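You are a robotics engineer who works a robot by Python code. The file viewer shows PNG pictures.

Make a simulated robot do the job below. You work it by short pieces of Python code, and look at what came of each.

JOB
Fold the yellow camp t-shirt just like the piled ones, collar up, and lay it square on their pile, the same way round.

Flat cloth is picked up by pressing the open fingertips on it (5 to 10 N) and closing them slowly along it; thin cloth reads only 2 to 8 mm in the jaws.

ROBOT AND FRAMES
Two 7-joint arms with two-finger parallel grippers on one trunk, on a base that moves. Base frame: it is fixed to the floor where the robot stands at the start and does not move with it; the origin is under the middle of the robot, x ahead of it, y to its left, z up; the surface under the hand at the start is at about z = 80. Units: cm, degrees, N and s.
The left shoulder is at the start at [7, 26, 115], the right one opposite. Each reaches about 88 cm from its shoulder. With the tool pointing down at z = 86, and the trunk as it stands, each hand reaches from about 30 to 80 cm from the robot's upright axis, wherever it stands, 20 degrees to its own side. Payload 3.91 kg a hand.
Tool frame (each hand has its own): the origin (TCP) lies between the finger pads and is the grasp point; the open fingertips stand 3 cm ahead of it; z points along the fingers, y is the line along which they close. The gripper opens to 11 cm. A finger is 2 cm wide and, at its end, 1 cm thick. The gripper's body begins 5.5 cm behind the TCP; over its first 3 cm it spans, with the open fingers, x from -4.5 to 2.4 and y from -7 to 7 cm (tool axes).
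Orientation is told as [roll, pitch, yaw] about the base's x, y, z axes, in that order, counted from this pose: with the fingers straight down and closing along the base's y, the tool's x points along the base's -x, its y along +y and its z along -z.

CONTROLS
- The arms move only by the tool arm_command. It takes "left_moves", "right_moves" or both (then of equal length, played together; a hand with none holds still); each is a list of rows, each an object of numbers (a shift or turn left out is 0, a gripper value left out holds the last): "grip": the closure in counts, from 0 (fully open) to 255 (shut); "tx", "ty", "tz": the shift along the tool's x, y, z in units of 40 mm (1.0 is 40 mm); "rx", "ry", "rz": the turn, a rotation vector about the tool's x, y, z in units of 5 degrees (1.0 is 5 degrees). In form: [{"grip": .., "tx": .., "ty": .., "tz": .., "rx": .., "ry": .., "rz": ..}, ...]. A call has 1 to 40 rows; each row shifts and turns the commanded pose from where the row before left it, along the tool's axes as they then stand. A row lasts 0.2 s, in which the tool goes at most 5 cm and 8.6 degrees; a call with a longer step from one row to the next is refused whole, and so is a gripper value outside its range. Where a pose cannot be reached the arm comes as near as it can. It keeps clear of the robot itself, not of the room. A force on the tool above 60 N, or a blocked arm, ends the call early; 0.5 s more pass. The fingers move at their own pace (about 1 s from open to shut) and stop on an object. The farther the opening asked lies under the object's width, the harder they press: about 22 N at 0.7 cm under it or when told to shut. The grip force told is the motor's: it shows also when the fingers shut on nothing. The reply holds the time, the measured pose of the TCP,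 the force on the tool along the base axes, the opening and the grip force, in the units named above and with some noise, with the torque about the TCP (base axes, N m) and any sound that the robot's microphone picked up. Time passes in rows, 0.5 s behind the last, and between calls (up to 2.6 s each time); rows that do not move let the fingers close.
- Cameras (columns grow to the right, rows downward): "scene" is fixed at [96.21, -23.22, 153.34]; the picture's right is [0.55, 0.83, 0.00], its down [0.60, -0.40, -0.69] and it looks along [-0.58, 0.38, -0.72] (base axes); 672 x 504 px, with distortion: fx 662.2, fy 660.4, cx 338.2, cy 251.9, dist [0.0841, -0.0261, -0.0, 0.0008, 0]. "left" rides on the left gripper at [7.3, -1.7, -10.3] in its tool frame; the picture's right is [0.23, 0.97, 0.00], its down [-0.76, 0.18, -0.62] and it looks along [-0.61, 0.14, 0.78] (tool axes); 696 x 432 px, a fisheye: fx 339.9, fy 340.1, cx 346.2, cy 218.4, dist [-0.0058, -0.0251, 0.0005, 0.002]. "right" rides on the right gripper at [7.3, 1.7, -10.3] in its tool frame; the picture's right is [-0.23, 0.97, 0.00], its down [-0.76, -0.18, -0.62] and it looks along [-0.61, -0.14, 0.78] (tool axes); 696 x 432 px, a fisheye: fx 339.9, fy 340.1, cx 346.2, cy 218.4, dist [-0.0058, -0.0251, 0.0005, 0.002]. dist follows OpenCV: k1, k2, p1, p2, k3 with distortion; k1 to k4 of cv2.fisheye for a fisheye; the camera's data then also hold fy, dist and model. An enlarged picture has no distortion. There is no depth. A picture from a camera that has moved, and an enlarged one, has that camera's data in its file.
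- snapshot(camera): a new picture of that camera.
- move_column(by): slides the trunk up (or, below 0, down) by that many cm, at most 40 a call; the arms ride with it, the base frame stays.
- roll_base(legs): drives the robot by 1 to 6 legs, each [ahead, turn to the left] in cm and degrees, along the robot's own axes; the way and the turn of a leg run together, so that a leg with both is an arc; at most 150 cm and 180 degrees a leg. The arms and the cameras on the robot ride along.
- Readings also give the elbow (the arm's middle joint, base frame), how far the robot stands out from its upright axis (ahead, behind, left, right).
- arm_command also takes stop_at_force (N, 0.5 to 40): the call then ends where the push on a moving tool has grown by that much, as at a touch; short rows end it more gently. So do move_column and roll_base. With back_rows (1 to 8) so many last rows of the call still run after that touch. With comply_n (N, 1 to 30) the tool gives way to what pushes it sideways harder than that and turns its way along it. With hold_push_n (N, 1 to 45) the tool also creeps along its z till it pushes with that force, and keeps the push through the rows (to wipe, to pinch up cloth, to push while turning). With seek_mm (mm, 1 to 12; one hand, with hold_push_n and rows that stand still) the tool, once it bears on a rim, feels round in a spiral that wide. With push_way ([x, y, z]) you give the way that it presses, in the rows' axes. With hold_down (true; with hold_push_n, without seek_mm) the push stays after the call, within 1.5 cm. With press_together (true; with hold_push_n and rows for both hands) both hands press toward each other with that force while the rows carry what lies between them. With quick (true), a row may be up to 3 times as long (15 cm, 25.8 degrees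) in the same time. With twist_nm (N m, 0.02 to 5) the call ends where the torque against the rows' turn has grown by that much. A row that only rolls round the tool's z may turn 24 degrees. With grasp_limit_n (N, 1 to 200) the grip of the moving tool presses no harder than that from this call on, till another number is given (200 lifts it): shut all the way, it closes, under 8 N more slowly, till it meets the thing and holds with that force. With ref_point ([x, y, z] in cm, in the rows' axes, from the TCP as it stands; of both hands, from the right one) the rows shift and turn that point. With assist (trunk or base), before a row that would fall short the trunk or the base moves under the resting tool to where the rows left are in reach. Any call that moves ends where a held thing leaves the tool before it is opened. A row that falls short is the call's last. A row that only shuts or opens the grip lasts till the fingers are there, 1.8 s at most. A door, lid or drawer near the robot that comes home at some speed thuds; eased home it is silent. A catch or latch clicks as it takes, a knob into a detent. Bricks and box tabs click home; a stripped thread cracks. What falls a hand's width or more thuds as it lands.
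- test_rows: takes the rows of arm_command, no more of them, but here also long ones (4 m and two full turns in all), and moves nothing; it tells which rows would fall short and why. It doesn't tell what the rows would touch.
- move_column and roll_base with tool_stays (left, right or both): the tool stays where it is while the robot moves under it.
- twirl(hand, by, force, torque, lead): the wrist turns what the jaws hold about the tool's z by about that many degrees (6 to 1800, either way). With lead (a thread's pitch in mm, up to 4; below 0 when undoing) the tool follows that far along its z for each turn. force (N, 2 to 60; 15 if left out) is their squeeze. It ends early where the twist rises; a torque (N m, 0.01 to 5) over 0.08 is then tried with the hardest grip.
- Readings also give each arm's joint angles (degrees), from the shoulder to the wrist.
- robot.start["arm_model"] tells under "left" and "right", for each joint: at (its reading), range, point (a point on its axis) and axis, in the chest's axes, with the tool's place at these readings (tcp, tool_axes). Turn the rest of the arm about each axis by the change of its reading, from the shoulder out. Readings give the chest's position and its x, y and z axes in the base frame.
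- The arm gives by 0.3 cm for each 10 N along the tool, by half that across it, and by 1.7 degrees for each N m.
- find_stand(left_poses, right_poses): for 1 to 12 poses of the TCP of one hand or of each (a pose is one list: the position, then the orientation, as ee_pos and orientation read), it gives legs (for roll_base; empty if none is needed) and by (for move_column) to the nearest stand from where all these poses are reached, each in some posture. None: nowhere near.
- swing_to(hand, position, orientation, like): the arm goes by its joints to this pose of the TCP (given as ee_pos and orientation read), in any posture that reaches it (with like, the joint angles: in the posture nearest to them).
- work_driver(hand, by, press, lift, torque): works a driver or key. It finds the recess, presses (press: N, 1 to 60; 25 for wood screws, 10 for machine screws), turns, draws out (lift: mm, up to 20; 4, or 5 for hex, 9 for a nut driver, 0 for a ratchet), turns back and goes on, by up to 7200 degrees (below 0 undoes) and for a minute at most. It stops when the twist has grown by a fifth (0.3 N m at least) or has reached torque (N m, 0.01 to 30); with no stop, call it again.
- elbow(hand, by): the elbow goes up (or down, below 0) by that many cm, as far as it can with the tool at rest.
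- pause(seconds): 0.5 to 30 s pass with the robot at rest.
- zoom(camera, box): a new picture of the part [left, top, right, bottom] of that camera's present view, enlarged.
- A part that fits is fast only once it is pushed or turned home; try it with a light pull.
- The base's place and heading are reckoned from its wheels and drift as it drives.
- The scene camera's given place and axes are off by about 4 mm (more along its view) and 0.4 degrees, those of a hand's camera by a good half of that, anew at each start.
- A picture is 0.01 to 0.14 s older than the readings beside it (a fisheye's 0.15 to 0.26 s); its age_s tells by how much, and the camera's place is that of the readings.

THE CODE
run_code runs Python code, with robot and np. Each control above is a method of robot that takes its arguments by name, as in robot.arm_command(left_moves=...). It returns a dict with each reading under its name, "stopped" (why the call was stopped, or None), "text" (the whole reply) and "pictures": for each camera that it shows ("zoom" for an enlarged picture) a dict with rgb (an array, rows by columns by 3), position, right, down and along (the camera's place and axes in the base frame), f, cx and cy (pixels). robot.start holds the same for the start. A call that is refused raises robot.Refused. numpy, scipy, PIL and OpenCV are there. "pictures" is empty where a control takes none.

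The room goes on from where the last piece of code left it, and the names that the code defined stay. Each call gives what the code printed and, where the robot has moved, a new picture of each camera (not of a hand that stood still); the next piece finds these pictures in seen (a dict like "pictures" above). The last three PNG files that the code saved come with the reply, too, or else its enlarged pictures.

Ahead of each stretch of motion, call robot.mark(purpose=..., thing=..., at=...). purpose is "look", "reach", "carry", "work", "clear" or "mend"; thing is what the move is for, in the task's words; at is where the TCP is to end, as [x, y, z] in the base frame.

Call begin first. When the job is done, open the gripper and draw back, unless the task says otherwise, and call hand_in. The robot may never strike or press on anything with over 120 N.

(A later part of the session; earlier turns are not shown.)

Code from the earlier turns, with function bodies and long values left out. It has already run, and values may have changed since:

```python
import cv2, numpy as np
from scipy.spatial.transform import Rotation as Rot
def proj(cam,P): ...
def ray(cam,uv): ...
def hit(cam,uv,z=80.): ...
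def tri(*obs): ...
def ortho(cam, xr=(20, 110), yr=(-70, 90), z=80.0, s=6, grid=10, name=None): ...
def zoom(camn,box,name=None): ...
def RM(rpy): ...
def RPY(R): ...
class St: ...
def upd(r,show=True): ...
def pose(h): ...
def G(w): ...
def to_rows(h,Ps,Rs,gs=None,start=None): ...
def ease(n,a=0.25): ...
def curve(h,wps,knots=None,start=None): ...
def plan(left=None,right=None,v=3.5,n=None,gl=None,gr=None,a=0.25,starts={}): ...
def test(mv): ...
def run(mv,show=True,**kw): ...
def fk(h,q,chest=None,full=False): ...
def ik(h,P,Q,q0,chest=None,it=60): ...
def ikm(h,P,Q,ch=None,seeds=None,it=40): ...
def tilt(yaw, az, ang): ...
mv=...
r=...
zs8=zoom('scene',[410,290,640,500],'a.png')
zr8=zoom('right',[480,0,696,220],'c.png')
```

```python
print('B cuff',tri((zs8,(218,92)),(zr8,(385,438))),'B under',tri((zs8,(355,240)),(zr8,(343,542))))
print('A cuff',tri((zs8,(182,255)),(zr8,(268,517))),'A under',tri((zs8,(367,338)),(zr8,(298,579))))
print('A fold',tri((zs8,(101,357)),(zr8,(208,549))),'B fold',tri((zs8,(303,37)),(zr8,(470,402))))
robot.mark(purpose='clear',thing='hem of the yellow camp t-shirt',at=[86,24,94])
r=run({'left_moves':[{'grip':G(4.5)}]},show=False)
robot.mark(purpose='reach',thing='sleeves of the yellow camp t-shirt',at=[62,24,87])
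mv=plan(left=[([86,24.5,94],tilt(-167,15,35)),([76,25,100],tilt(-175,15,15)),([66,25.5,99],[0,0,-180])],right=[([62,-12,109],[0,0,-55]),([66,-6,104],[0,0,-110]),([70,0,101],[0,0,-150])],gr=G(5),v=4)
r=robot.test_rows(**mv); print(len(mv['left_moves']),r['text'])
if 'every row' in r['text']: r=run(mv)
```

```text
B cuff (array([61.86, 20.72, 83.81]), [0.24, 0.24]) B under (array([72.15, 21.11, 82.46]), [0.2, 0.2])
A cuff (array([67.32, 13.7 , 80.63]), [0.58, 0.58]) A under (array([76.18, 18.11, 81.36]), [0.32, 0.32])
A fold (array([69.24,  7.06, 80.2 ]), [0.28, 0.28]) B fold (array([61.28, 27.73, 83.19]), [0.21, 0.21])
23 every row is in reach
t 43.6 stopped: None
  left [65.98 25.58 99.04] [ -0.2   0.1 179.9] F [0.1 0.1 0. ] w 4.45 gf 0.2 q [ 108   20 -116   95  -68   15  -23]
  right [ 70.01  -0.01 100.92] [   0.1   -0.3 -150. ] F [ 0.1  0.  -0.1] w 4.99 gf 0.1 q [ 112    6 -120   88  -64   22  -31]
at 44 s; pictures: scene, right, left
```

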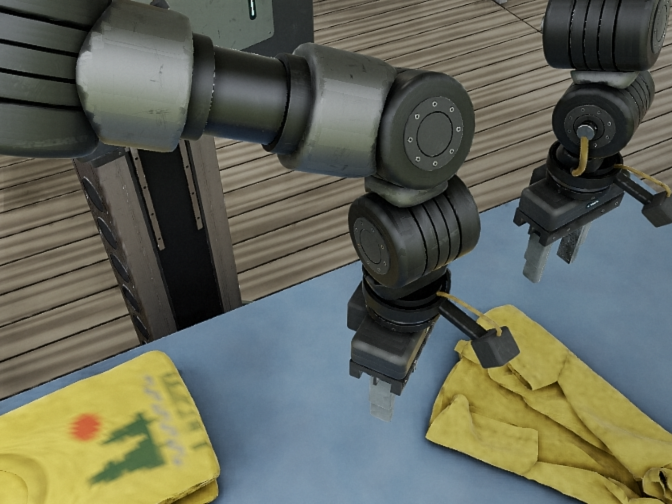

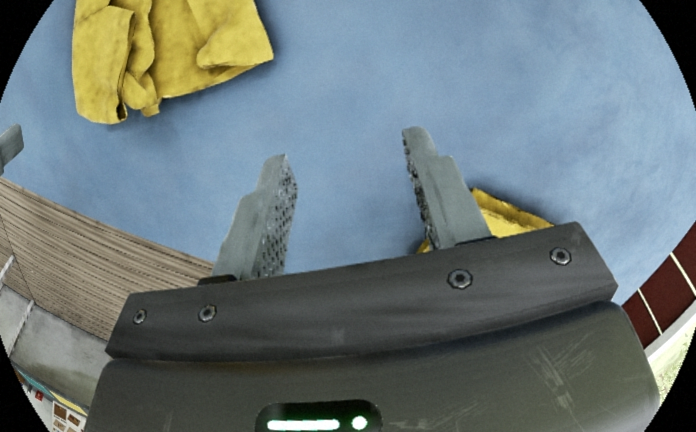

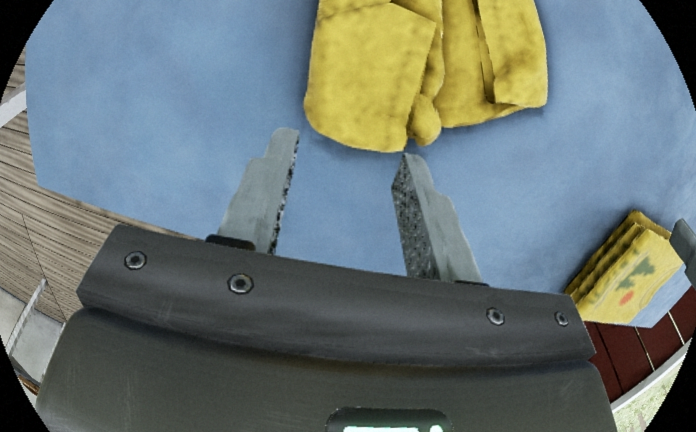

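```python
S6=dict(seen)
zl9=zoom('left',[295,0,560,170],'a.png')
zr9=zoom('right',[65,0,285,135],'b.png')
zs9=zoom('scene',[415,370,555,480],'c.png')
```

```text
at 44 s; pictures: a.png, b.png, c.png
```

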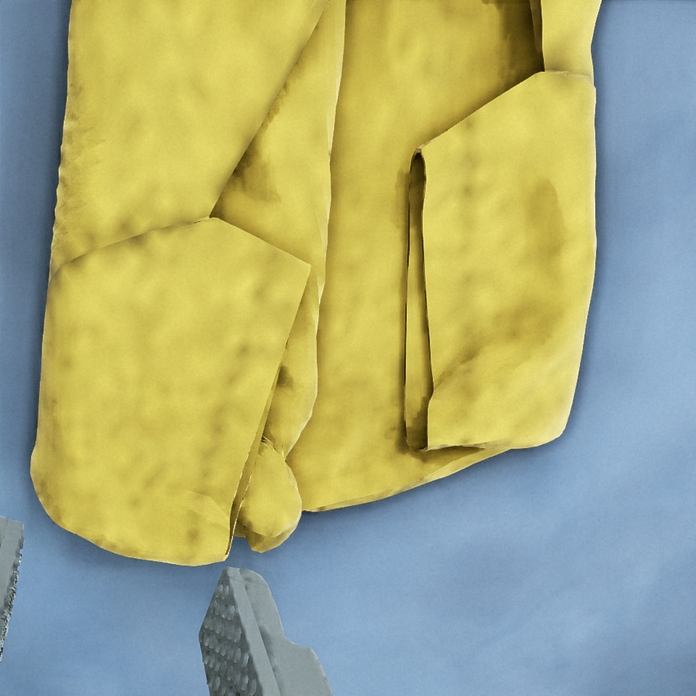

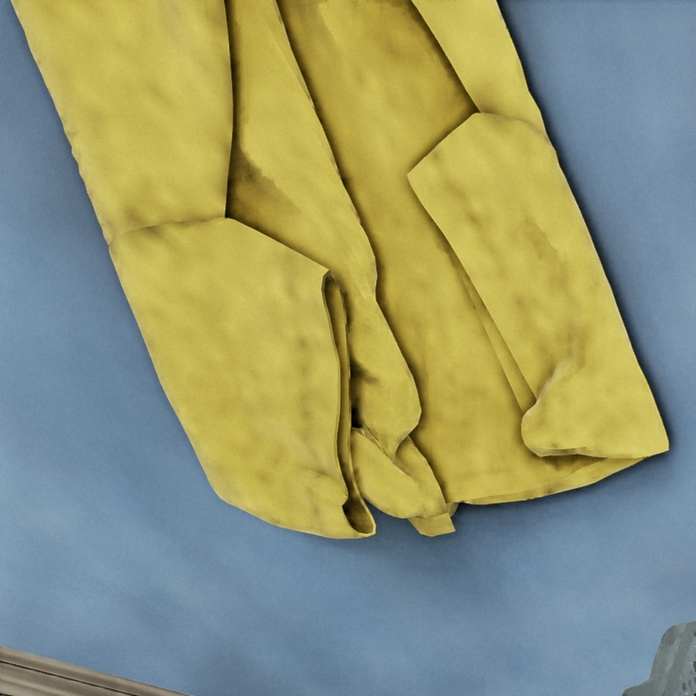

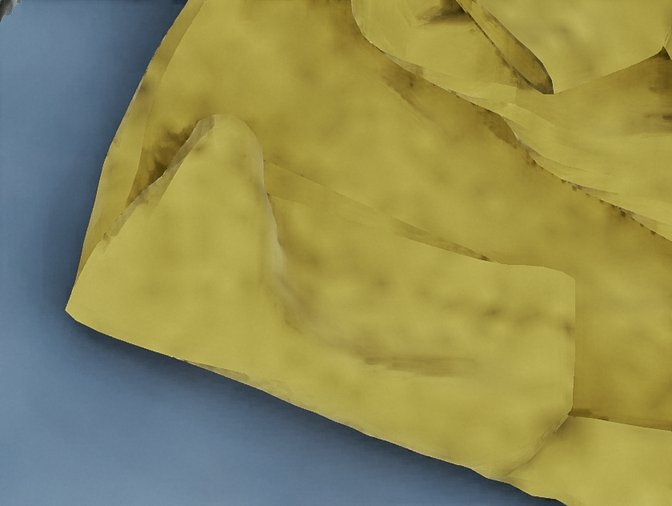

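```python
for n,a,b in [('B cuff top',(226,560),(374,533)),('B cuff under',(310,265),(329,270)),('B armpit',(212,217),(228,217)),('B fold',(45,512),(220,497)),('collar',(262,551),(432,535)),('collar notch',(262,440),(353,428)),
   ('A cuff under',(417,148),(408,176)),('A armpit',(545,72),(478,113)),('A fold',(558,437),(667,451)),('A cuff top',(428,447),(540,455)),('A loop',(430,402),(530,412))]:
    print(n,tri((zl9,a),(zr9,b)))
print('A loop',tri((zl9,(429,420)),(zr9,(522,428)),(zs9,(222,115))))
print('A fold',tri((zl9,(558,437)),(zr9,(667,451)),(zs9,(66,311))))
```

```text
B cuff top (array([62.15, 19.75, 84.3 ]), [0.01, 0.01])
B cuff under (array([72.72, 20.28, 83.17]), [0.1, 0.1])
B armpit (array([73.24, 23.93, 82.77]), [0.08, 0.08])
B fold (array([61.56, 27.68, 82.99]), [0.35, 0.35])
collar (array([62.15, 17.81, 82.72]), [0.08, 0.08])
collar notch (array([67.06, 19.97, 84.  ]), [0.1, 0.1])
A cuff under (array([76.5 , 17.72, 81.52]), [0.11, 0.11])
A armpit (array([79.02, 14.86, 81.79]), [0.09, 0.09])
A fold (array([69.38,  6.62, 80.8 ]), [0.03, 0.03])
A cuff top (array([67.82, 12.52, 82.07]), [0.18, 0.18])
A loop (array([69.44, 13.16, 81.6 ]), [0.11, 0.11])
A loop (array([68.62, 13.24, 82.74]), [0.49, 0.23, 0.67])
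A fold (array([69.45,  6.79, 81.13]), [0.06, 0.22, 0.18])
at 44 s; pictures: none, as the robot has not moved
```

```python
for uv in [(130,558),(180,564),(226,562),(80,535)]: print(uv,hit(zl9,uv,83.8))
for uv in [(300,533),(340,539),(372,536),(260,517)]: print(uv,hit(zr9,uv,83.8))
robot.mark(purpose='reach',thing='left-hand sleeve of the yellow camp t-shirt',at=[62.4,21.8,86.1])
mv=plan(left=[([63.5,23.5,94],[0,0,-235]),([62.4,21.8,88.8],[0,0,-270])],gl=G(4.2),v=3.5)
r=robot.test_rows(**mv); print(len(mv['left_moves']),r['text'])
if 'every row' in r['text']: r=run(mv)
zl10=zoom('left',[240,40,460,220],'a.png')
zr10=zoom('right',[60,40,200,160],'b.png')
```

```text
(130, 558) [61.05 23.74 83.8 ]
(180, 564) [61.27 21.51 83.8 ]
(226, 562) [61.82 19.57 83.8 ]
(80, 535) [61.61 26.09 83.8 ]
(300, 533) [60.77 23.72 83.8 ]
(340, 539) [61.02 21.82 83.8 ]
(372, 536) [61.68 20.2  83.8 ]
(260, 517) [61.09 25.44 83.8 ]
17 every row is in reach
t 47.5 stopped: None
  left [62.35 21.78 88.75] [ 0.1  0.1 89.8] F [0.  0.2 0. ] w 4.14 gf 0.1 q [ 102   13 -128  100  -53    6 -103]
  right [ 70.06  -0.04 100.9 ] [   0.1   -0.3 -149.9] F [ 0.   0.1 -0.1] w 4.99 gf 0.0 q [ 112    6 -120   88  -64   23  -31]
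at 48 s; pictures: scene, left, a.png, b.png
```

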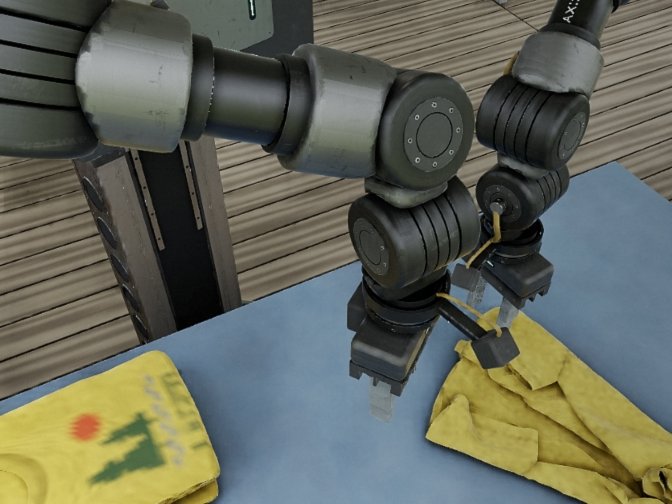

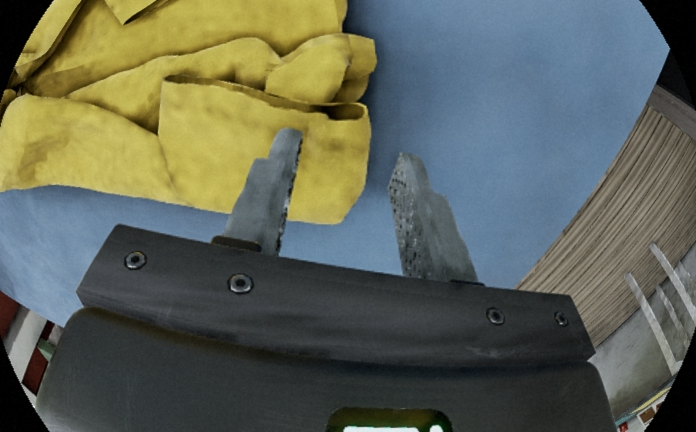

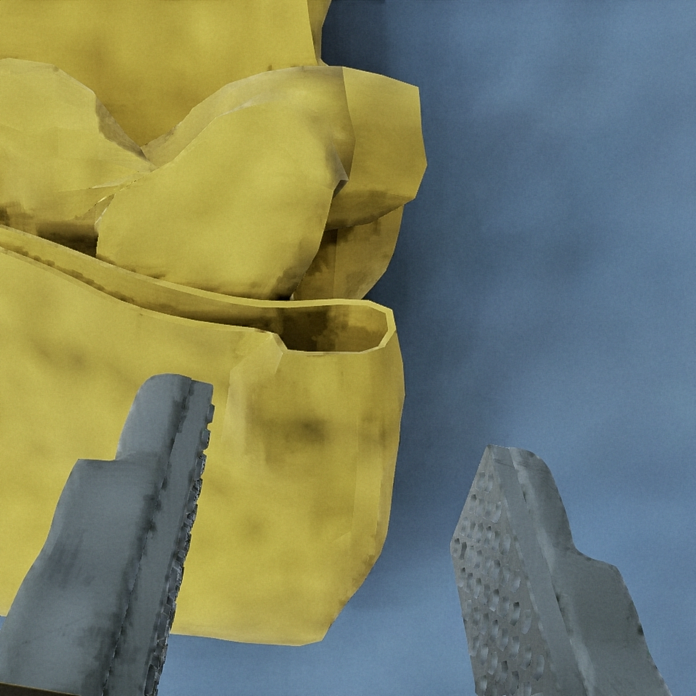

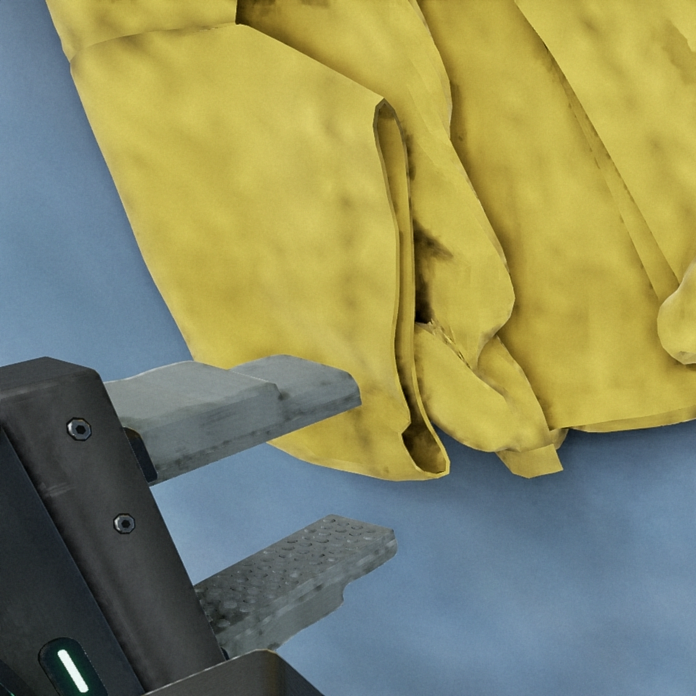

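```python
def close(hs,w0,n=6,**kw):
    mv={h+'_moves':[{'grip':float(g)} for g in np.linspace(G(w0),255,n+1)[1:]]+[{'grip':255}] for h in hs}
    return run(mv,**kw)
print('loop',tri((zl10,(390,312)),(zr10,(446,470))))
r=run(plan(left=[([62.4,21.9,86.2],)],n=4),show=False)
r=close(['left'],4.2)
robot.mark(purpose='work',thing='left-hand sleeve of the yellow camp t-shirt: unfold it',at=[62.4,24,90])
r=run(plan(left=[([62.4,24,90],)],n=5))
zl10=zoom('left',[200,0,500,220],'a.png')
zr10=zoom('right',[40,20,200,160],'b.png')
```

```text
loop (array([62.1 , 19.66, 84.12]), [0.21, 0.21])
t 51.5 stopped: None
  left [62.47 21.97 86.28] [ 0.2  0.1 89.7] F [ 0.2 -0.2  0.1] w 0.26 gf 22.2 q [  99   12 -129   98  -52    4 -104]
  right [ 70.06  -0.04 100.9 ] [   0.1   -0.3 -149.9] F [ 0.1  0.2 -0.2] w 4.99 gf 0.1 q [ 112    6 -120   88  -64   23  -31]
t 52.8 stopped: None
  left [62.4  23.99 89.96] [ 0.2  0.1 89.8] F [ 0.1  0.1 -0.2] w 0.26 gf 21.8 q [ 104   16 -128  101  -54    7 -105]
  right [ 70.05  -0.03 100.9 ] [   0.1   -0.3 -149.9] F [ 0.1  0.1 -0.1] w 4.99 gf 0.0 q [ 112    6 -120   88  -64   23  -31]
at 53 s; pictures: scene, left, a.png, b.png
```

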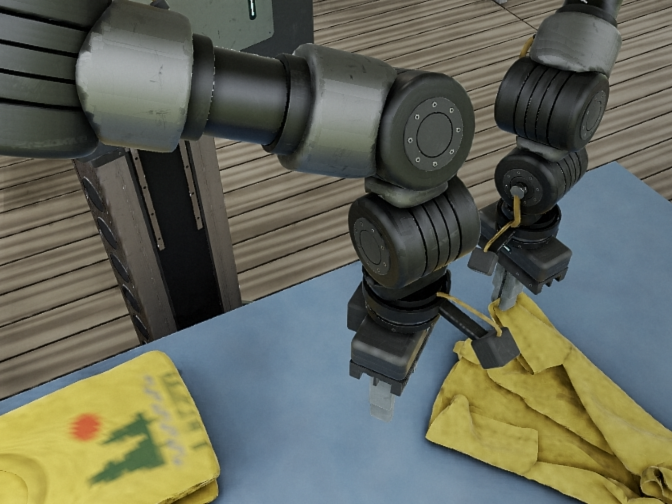

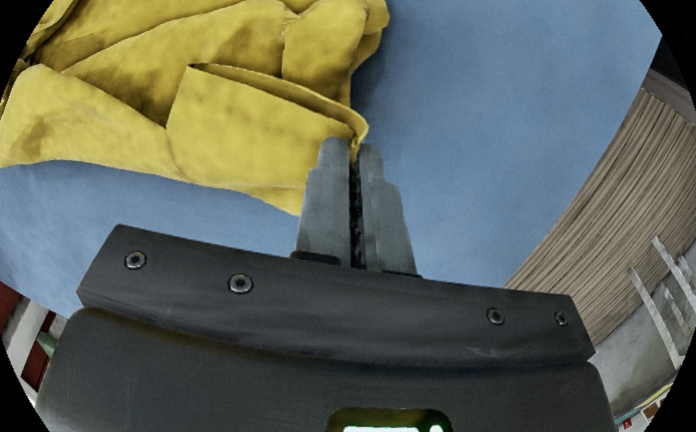

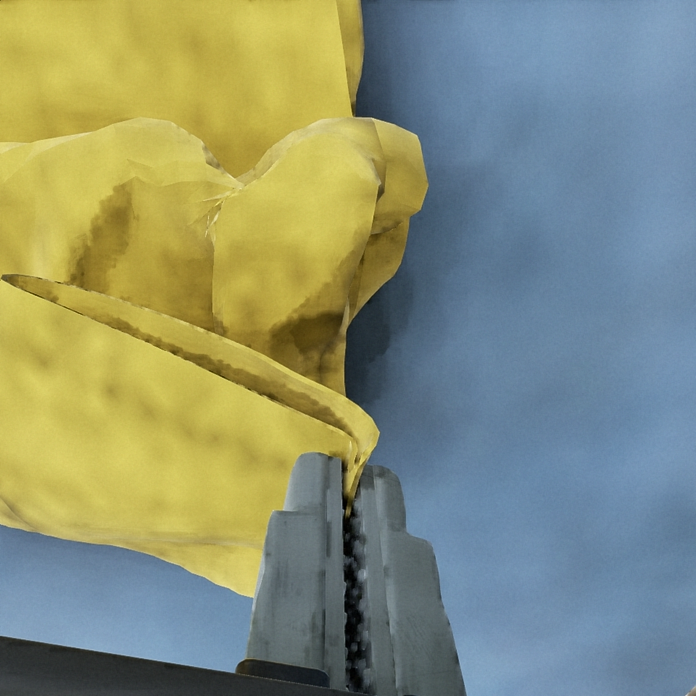

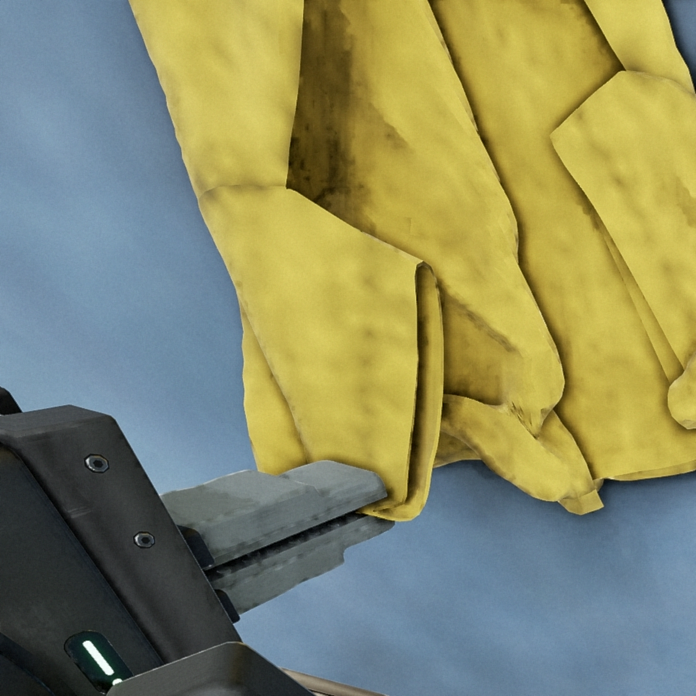

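```python
robot.mark(purpose='reach',thing='right-hand sleeve of the yellow camp t-shirt',at=[68.7,11.8,84.3])
mv=plan(left=[([62,30,92.5],[0,0,-225]),([61.5,36,91.5],[0,0,-170])],right=[([69.3,6,96],[0,0,-112]),([68.7,11.6,88],[0,0,-75])],gr=G(3.8),v=3.5)
r=robot.test_rows(**mv); print(len(mv['left_moves']),r['text'])
if 'every row' in r['text']: r=run(mv)
zr11=zoom('right',[230,30,470,220],'a.png')
zl11=zoom('left',[400,0,620,160],'b.png')
```

```text
18 every row is in reach
t 57.0 stopped: None
  left [61.47 35.93 91.52] [   0.     0.1 -170.1] F [ 0.3 -0.1 -0.1] w 0.26 gf 21.5 q [ 102   35 -120  102  -65    4  -22]
  right [68.75 11.6  88.  ] [ -0.2   0.  -75.3] F [0.1 0.2 0.1] w 3.81 gf 0.0 q [  95  -12 -123   64  -61   19 -107]
at 57 s; pictures: scene, right, left, a.png, b.png
```

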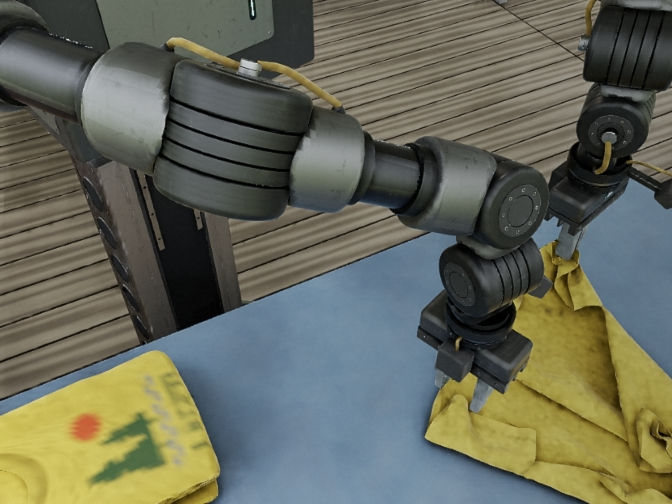

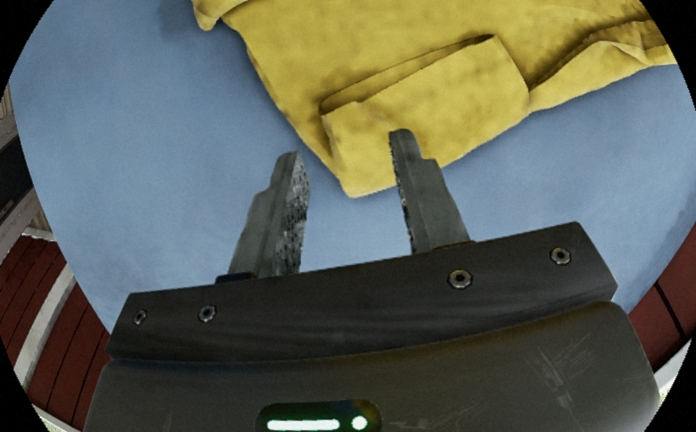

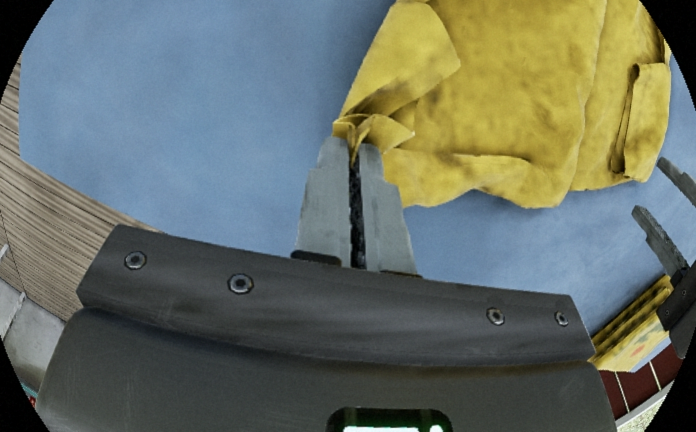

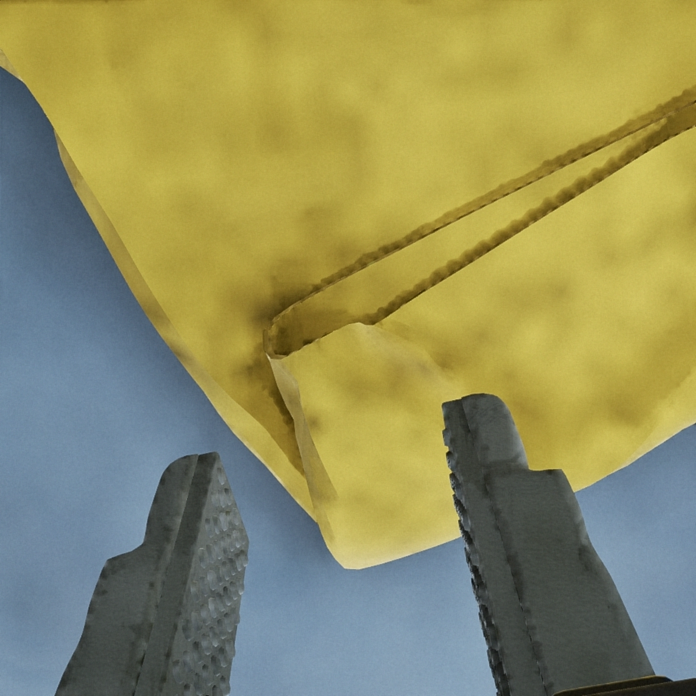

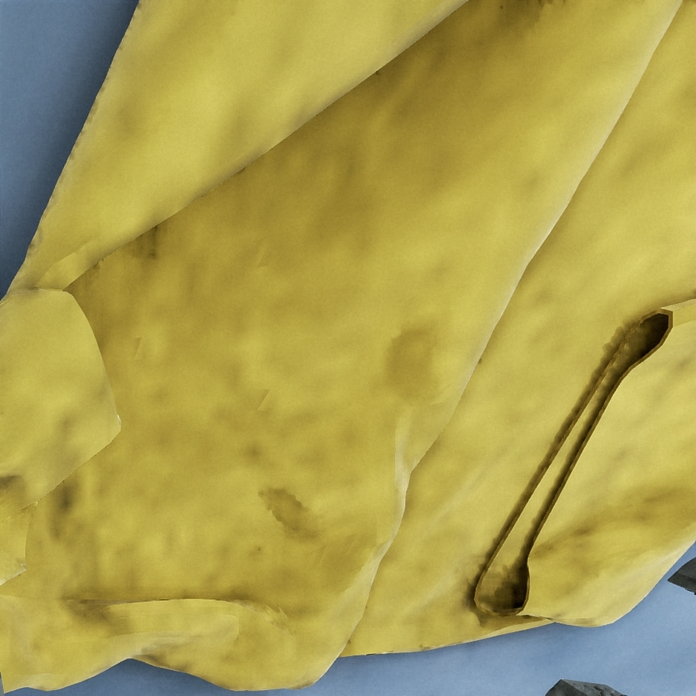

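```python
print(tri((zr11,(272,355)),(zl11,(522,612))),tri((zr11,(272,322)),(zl11,(476,600))),tri((zr11,(360,323)),(zl11,(530,555))))
print(hit(zr11,(200,390),80.4),hit(zr11,(300,490),80.4),hit(zr11,(305,440),82),hit(zr11,(345,568),81))
r=run(plan(right=[([68.6,11.5,84.25],)],n=5),show=False)
r=close(['right'],3.8)
robot.mark(purpose='work',thing='right-hand sleeve of the yellow camp t-shirt: unfold it',at=[68.8,9,88.5])
r=run(plan(right=[([68.8,9,88.5],[0,0,-100])],n=5))
zr11=zoom('right',[200,0,500,220],'a.png')
zl11=zoom('left',[540,0,696,220],'b.png')
```

```text
(array([67.8 , 13.17, 82.89]), [0.35, 0.35]) (array([67.54, 13.18, 81.16]), [0.2, 0.2]) (array([69.51, 13.23, 81.22]), [0.36, 0.36])
[65.63 11.33 80.4 ] [67.89  8.82 80.4 ] [68.06 10.95 82.  ] [69.06  6.94 81.  ]
t 62.1 stopped: None
  left [61.47 35.93 91.51] [   0.     0.1 -170.2] F [ 0.2  0.  -0.2] w 0.26 gf 21.9 q [ 101   35 -120  102  -65    4  -22]
  right [68.6  11.53 84.23] [  0.    0.2 -75. ] F [ 0.6  0.1 -0.1] w 0.26 gf 21.8 q [  90  -13 -124   60  -60   16 -109]
t 63.6 stopped: None
  left [61.47 35.94 91.5 ] [   0.     0.1 -170.2] F [-0.1  0.  -0.2] w 0.26 gf 22.1 q [ 101   35 -120  102  -65    4  -22]
  right [68.81  8.98 88.5 ] [   0.2   -0.1 -100.2] F [ 0.5  0.4 -0.3] w 0.26 gf 22.2 q [  92   -6 -115   68  -67   11  -85]
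at 64 s; pictures: scene, right, a.png, b.png
```

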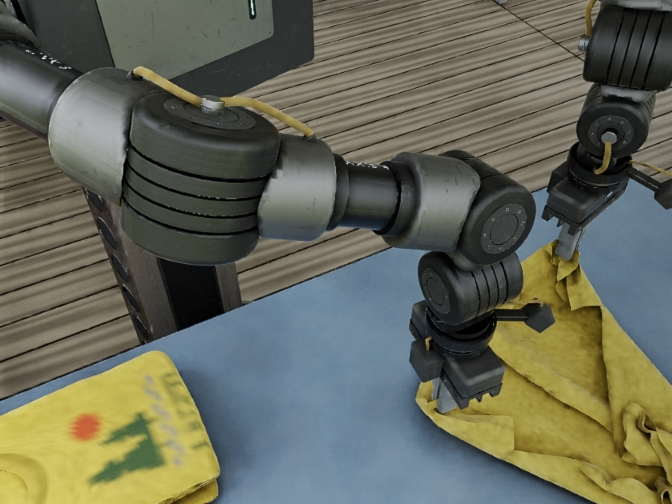

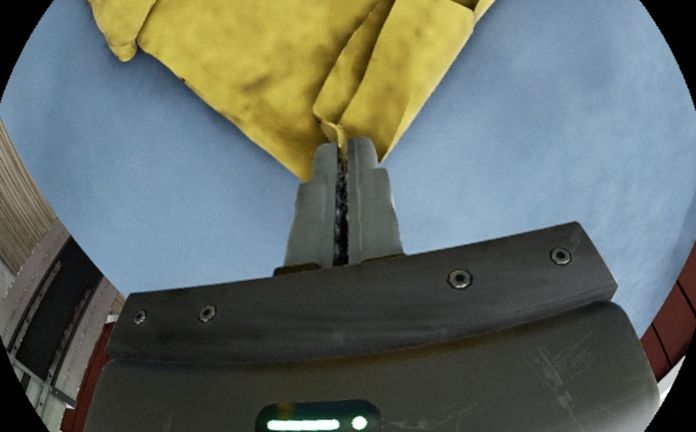

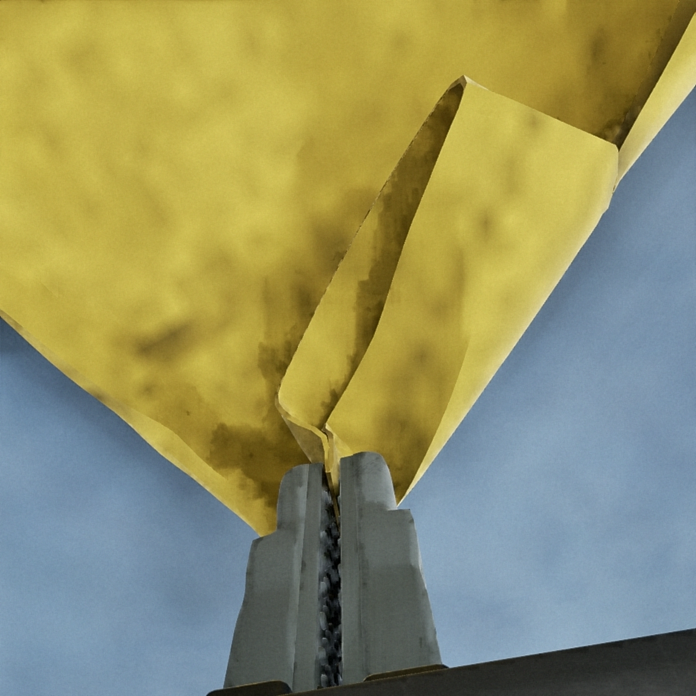

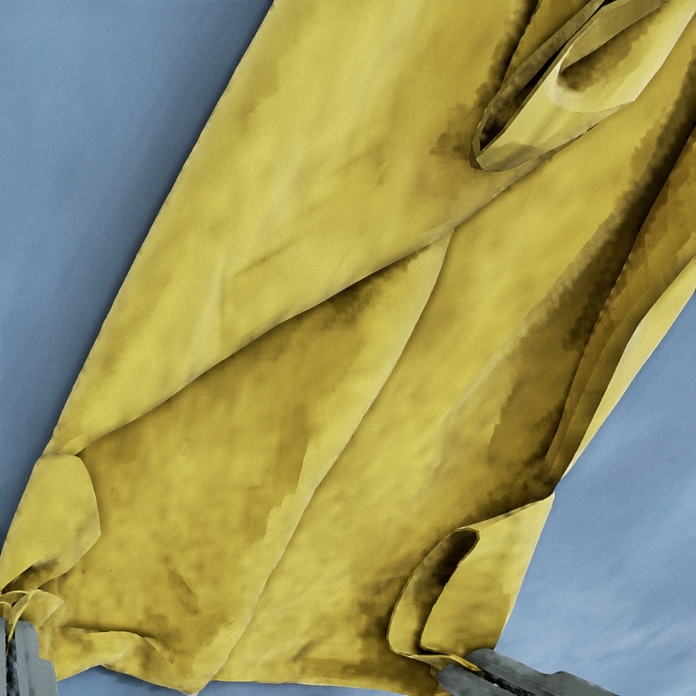

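```python
H=22.; O=np.array([14.,1.])
def L(d,l,z,H_=None,O_=None):
    h=np.radians(H if H_ is None else H_); o=O if O_ is None else O_
    return np.array([o[0]+d*np.cos(h)-l*np.sin(h),o[1]+d*np.sin(h)+l*np.cos(h),z])
def DL(p):
    h=np.radians(H); v=np.asarray(p)[...,:2]-O
    return np.stack([v@[np.cos(h),np.sin(h)],v@[-np.sin(h),np.cos(h)]],-1)
print(DL(pose('left')[0]),DL(pose('right')[0]))
robot.mark(purpose='work',thing='yellow camp t-shirt: lift and spread it by the sleeves',at=L(60,20,132).tolist())
mv=plan(left=[(L(57,17,98),[0,0,-135]),(L(58,19.5,112),tilt(-90+H,H,12)),(L(60,20,132),tilt(-90+H,H,35))],
        right=[(L(55,-14,97),[0,0,-165]),(L(58,-19.5,112),tilt(-270+H,H,12)),(L(60,-20,132),tilt(-270+H,H,35))],v=3.5)
r=robot.test_rows(**{k:v[:40] for k,v in mv.items()}); print(len(mv['left_moves']),r['text'])
```

```text
[57.1  14.61] [ 53.81 -13.13]
34 every row is in reach
at 64 s; pictures: scene
```

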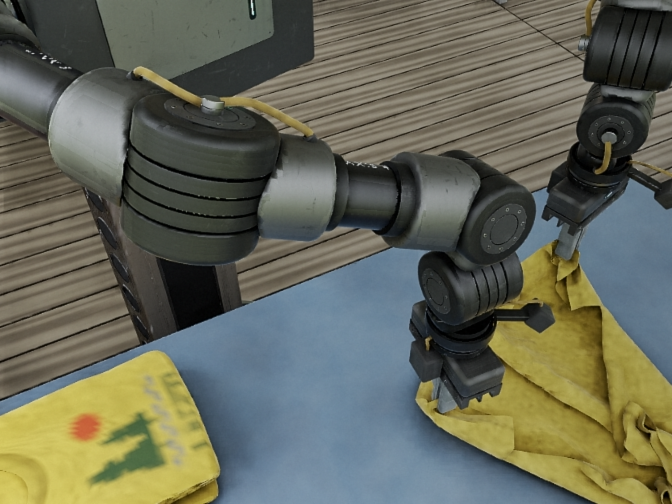

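```python
r=run(mv)
```

```text
t 71.2 stopped: None
  left [ 62.09  42.08 132.01] [ 34.8   0.2 -67.9] F [ 0.1 -0.2  0.6] w 0.26 gf 21.7 q [ 154   38 -123  108  -78   15   76]
  right [ 77.11   5.01 132.07] [-35.1   0.3 112.2] F [ 0.4  0.1 -0.6] w 0.26 gf 22.3 q [ 136    6 -108   76  -69   17   60]
at 71 s; pictures: scene, right, left
```

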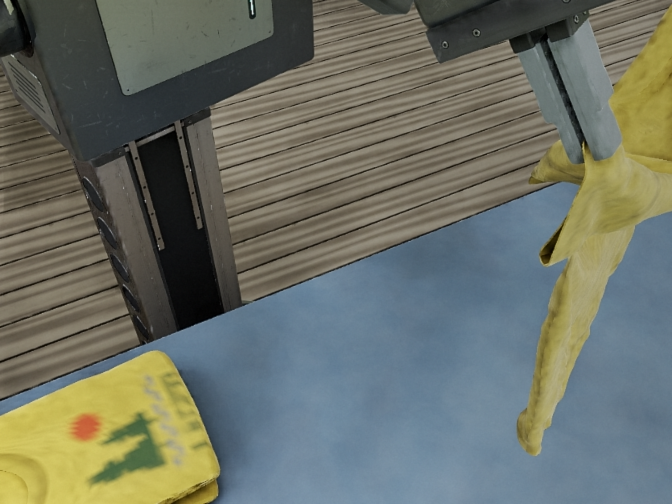

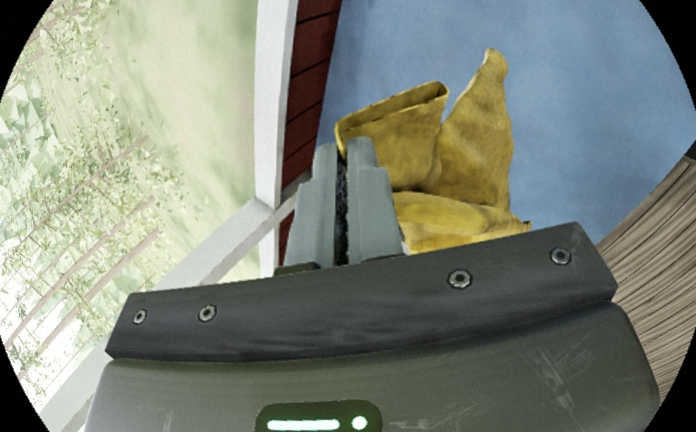

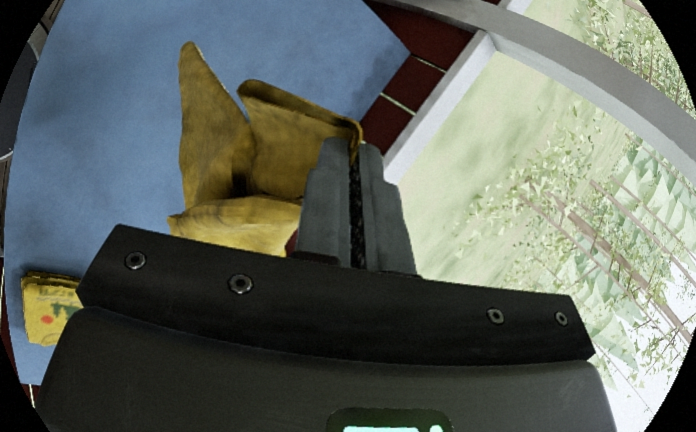

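```python
S7=dict(seen)
za=zoom('scene',[470,0,672,470],'a.png')
zb=zoom('right',[330,30,560,260],'b.png')
zc=zoom('left',[140,30,370,260],'c.png')
print('hemA',tri((S7['scene'],(532,455)),(S7['right'],(492,49))))
for z in (84,86,88,90,92): print(z,DL(hit(S7['left'],(190,42),z)),DL(hit(S7['right'],(492,49),z)))
print('collar',tri((S7['scene'],(529,182)),(S7['right'],(531,228))))
print(robot.pause(seconds=0.5)['text'] if False else '')
```

```text
hemA (array([80.  , 10.4 , 90.31]), [0.47, 0.47])
84 [63.8  16.32] [ 65.8 -14.9]
86 [63.4  16.72] [ 65.33 -15.34]
88 [63.   17.12] [ 64.86 -15.79]
90 [62.61 17.51] [ 64.39 -16.23]
92 [62.21 17.91] [ 63.91 -16.68]
collar (array([ 66.61,  17.31, 113.61]), [0.14, 0.14])
at 74 s; pictures: a.png, b.png, c.png
```

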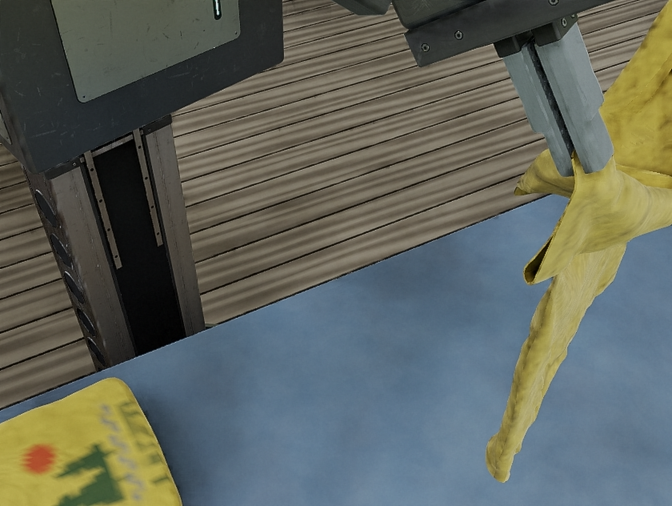

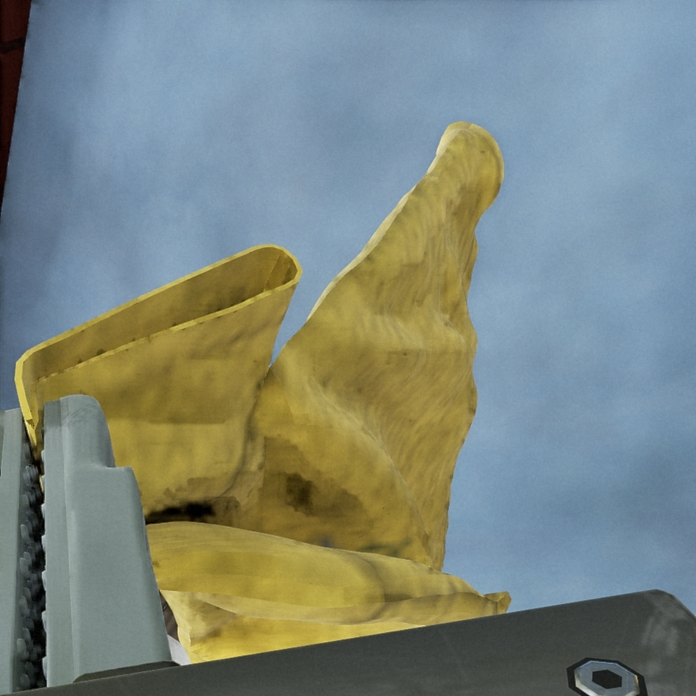

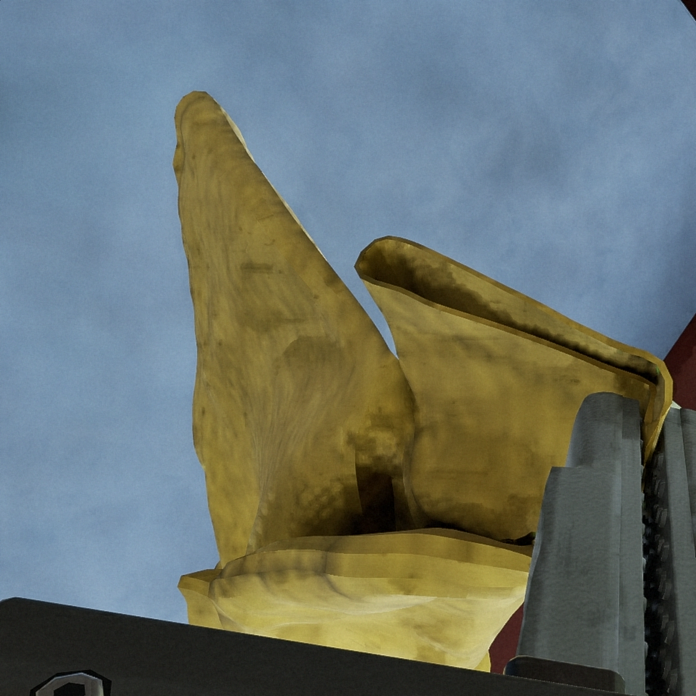

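```python
robot.mark(purpose='work',thing='yellow camp t-shirt: draw the shoulder line taut',at=L(60,23,132).tolist())
mv=plan(left=[(L(60,23,132),)],right=[(L(60,-23,132),)],n=7,a=0.1)
r=run(mv,stop_at_force=2.5)
print(DL(pose('left')[0]),DL(pose('right')[0]))
```

```text
t 75.4 stopped: None
  left [ 61.08  44.77 132.03] [ 34.7   0.2 -68. ] F [ 0.  -0.7  0.9] w 0.26 gf 22.1 q [ 156   41 -125  108  -78   15   72]
  right [ 78.29   2.22 131.93] [-35.    0.3 112.2] F [ 0.1  0.3 -0.7] w 0.26 gf 22.1 q [ 135   10 -108   77  -69   17   57]
[60.05 22.95] [ 60.07 -22.95]
at 75 s; pictures: scene, right, left
```

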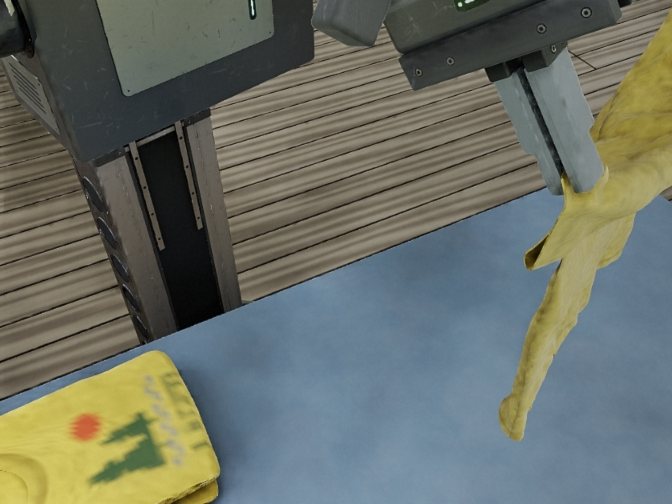

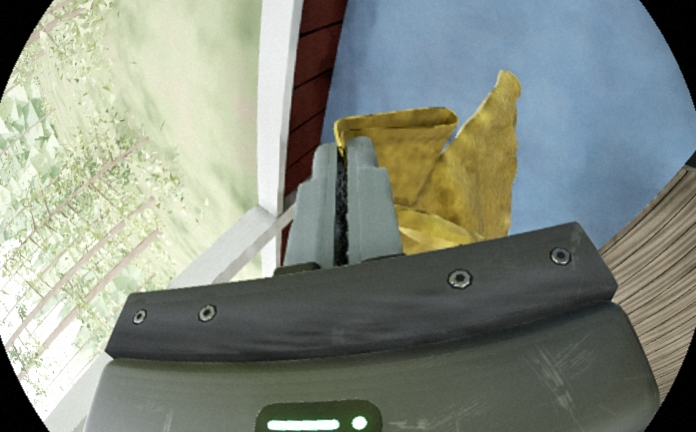

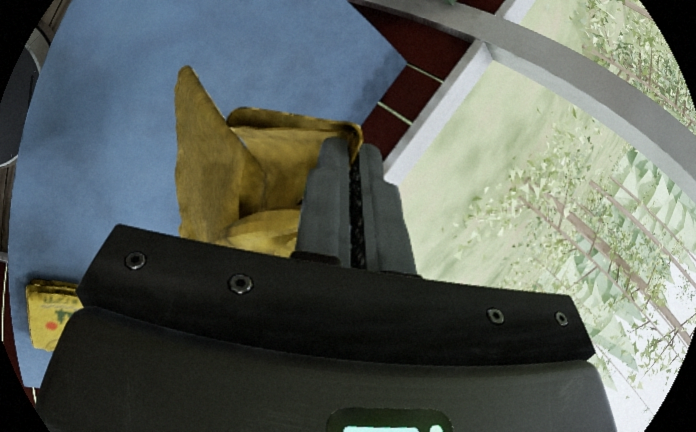

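```python
mv=plan(left=[(L(60,24.7,132),)],right=[(L(60,-24.7,132),)],n=7,a=0.1)
r=run(mv,stop_at_force=1.8)
print(DL(pose('left')[0]),DL(pose('right')[0]))
zb=zoom('right',[330,50,560,260],'b.png')
zc=zoom('left',[140,50,370,260],'c.png')
```

```text
t 78.2 stopped: None
  left [ 60.32  46.36 131.96] [ 34.8   0.2 -67.9] F [ 0.2 -1.   0.3] w 0.26 gf 21.8 q [ 157   44 -126  108  -79   14   70]
  right [ 78.89   0.52 132.04] [-35.    0.2 112.2] F [-0.1  0.6 -0.5] w 0.26 gf 22.3 q [ 136   12 -110   78  -68   18   56]
[59.94 24.71] [ 59.99 -24.75]
at 79 s; pictures: scene, right, left, b.png, c.png
```

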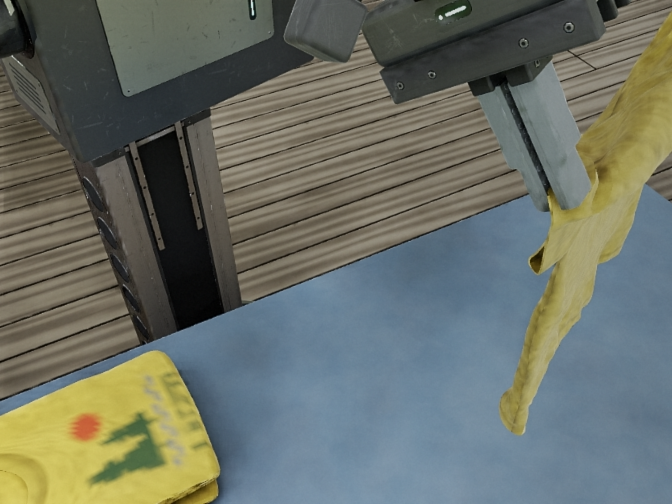

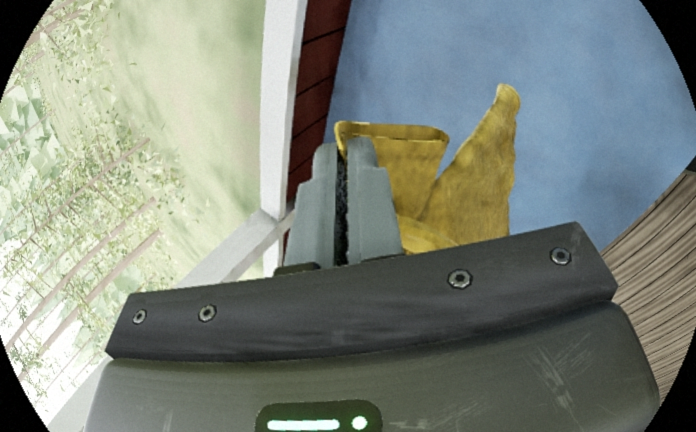

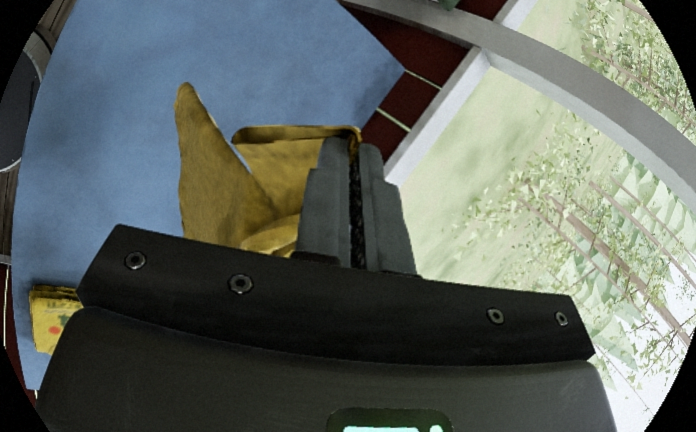

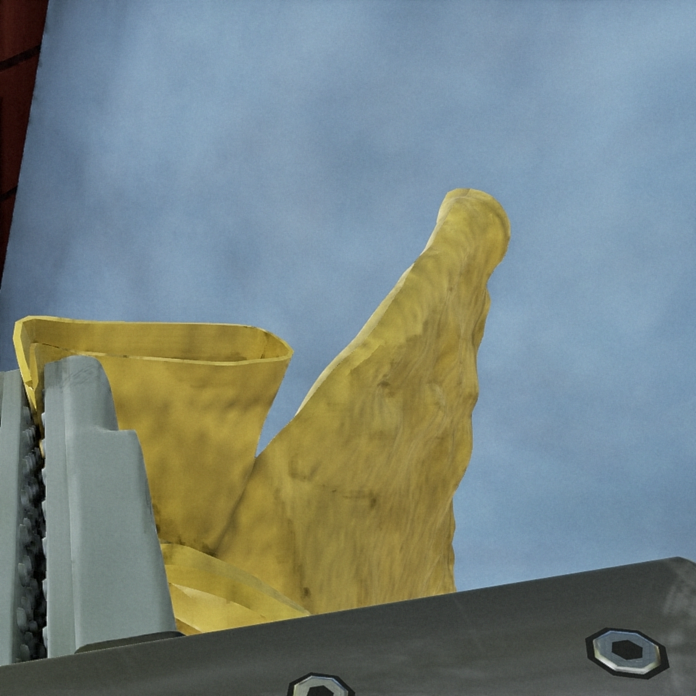

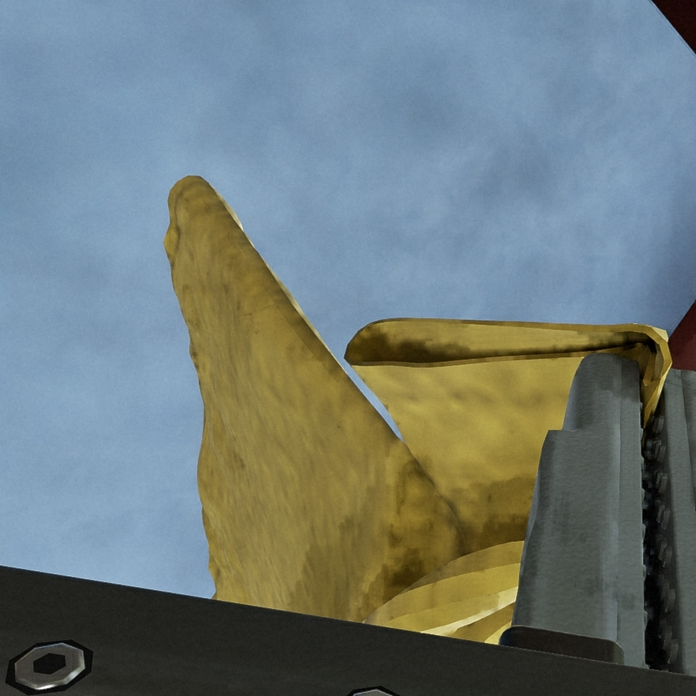

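```python
robot.mark(purpose='work',thing='yellow camp t-shirt: lay it flat, face down',at=L(47,24.7,84).tolist())
r=upd(robot.roll_base(legs=[[10,14]],tool_stays='both')); print(r['robot x, y, heading'],r['chest position'])
def laypath(sg,dfar=91):
    yaw=(-90+H) if sg>0 else (-270+H)
    return [(L(80,sg*25,130),tilt(yaw,H,50)),(L(dfar,sg*25,123),tilt(yaw,H,58)),(L(dfar-8,sg*25,114),tilt(yaw,H,50)),(L(66,sg*25,99),tilt(yaw,H,35)),(L(53,sg*25,90.5),tilt(yaw,H,22)),(L(47,sg*24.8,88),tilt(yaw,H,15))]
mv=plan(left=laypath(1),right=laypath(-1),v=3.6,a=0.18)
r=robot.test_rows(**{k:v[:40] for k,v in mv.items()}); print(len(mv['left_moves']),r['text'])
```

```text
t 82.3 stopped: None
  left [ 60.44  46.07 132.  ] [ 34.7  -0.1 -68. ] F [ 0.2 -0.4  0.7] w 0.26 gf 22.1 q [ 156   36 -118  117  -71   18   78]
  right [ 78.73   0.13 132.05] [-35.    0.  111.8] F [ 0.1  0.6 -0.5] w 0.26 gf 21.6 q [ 148   35 -105  116  -80   16   80]
[23.34, 3.47, 21.7] [23.41, 3.5, 122.97]
32 every row is in reach
at 82 s; pictures: scene, right, left
```

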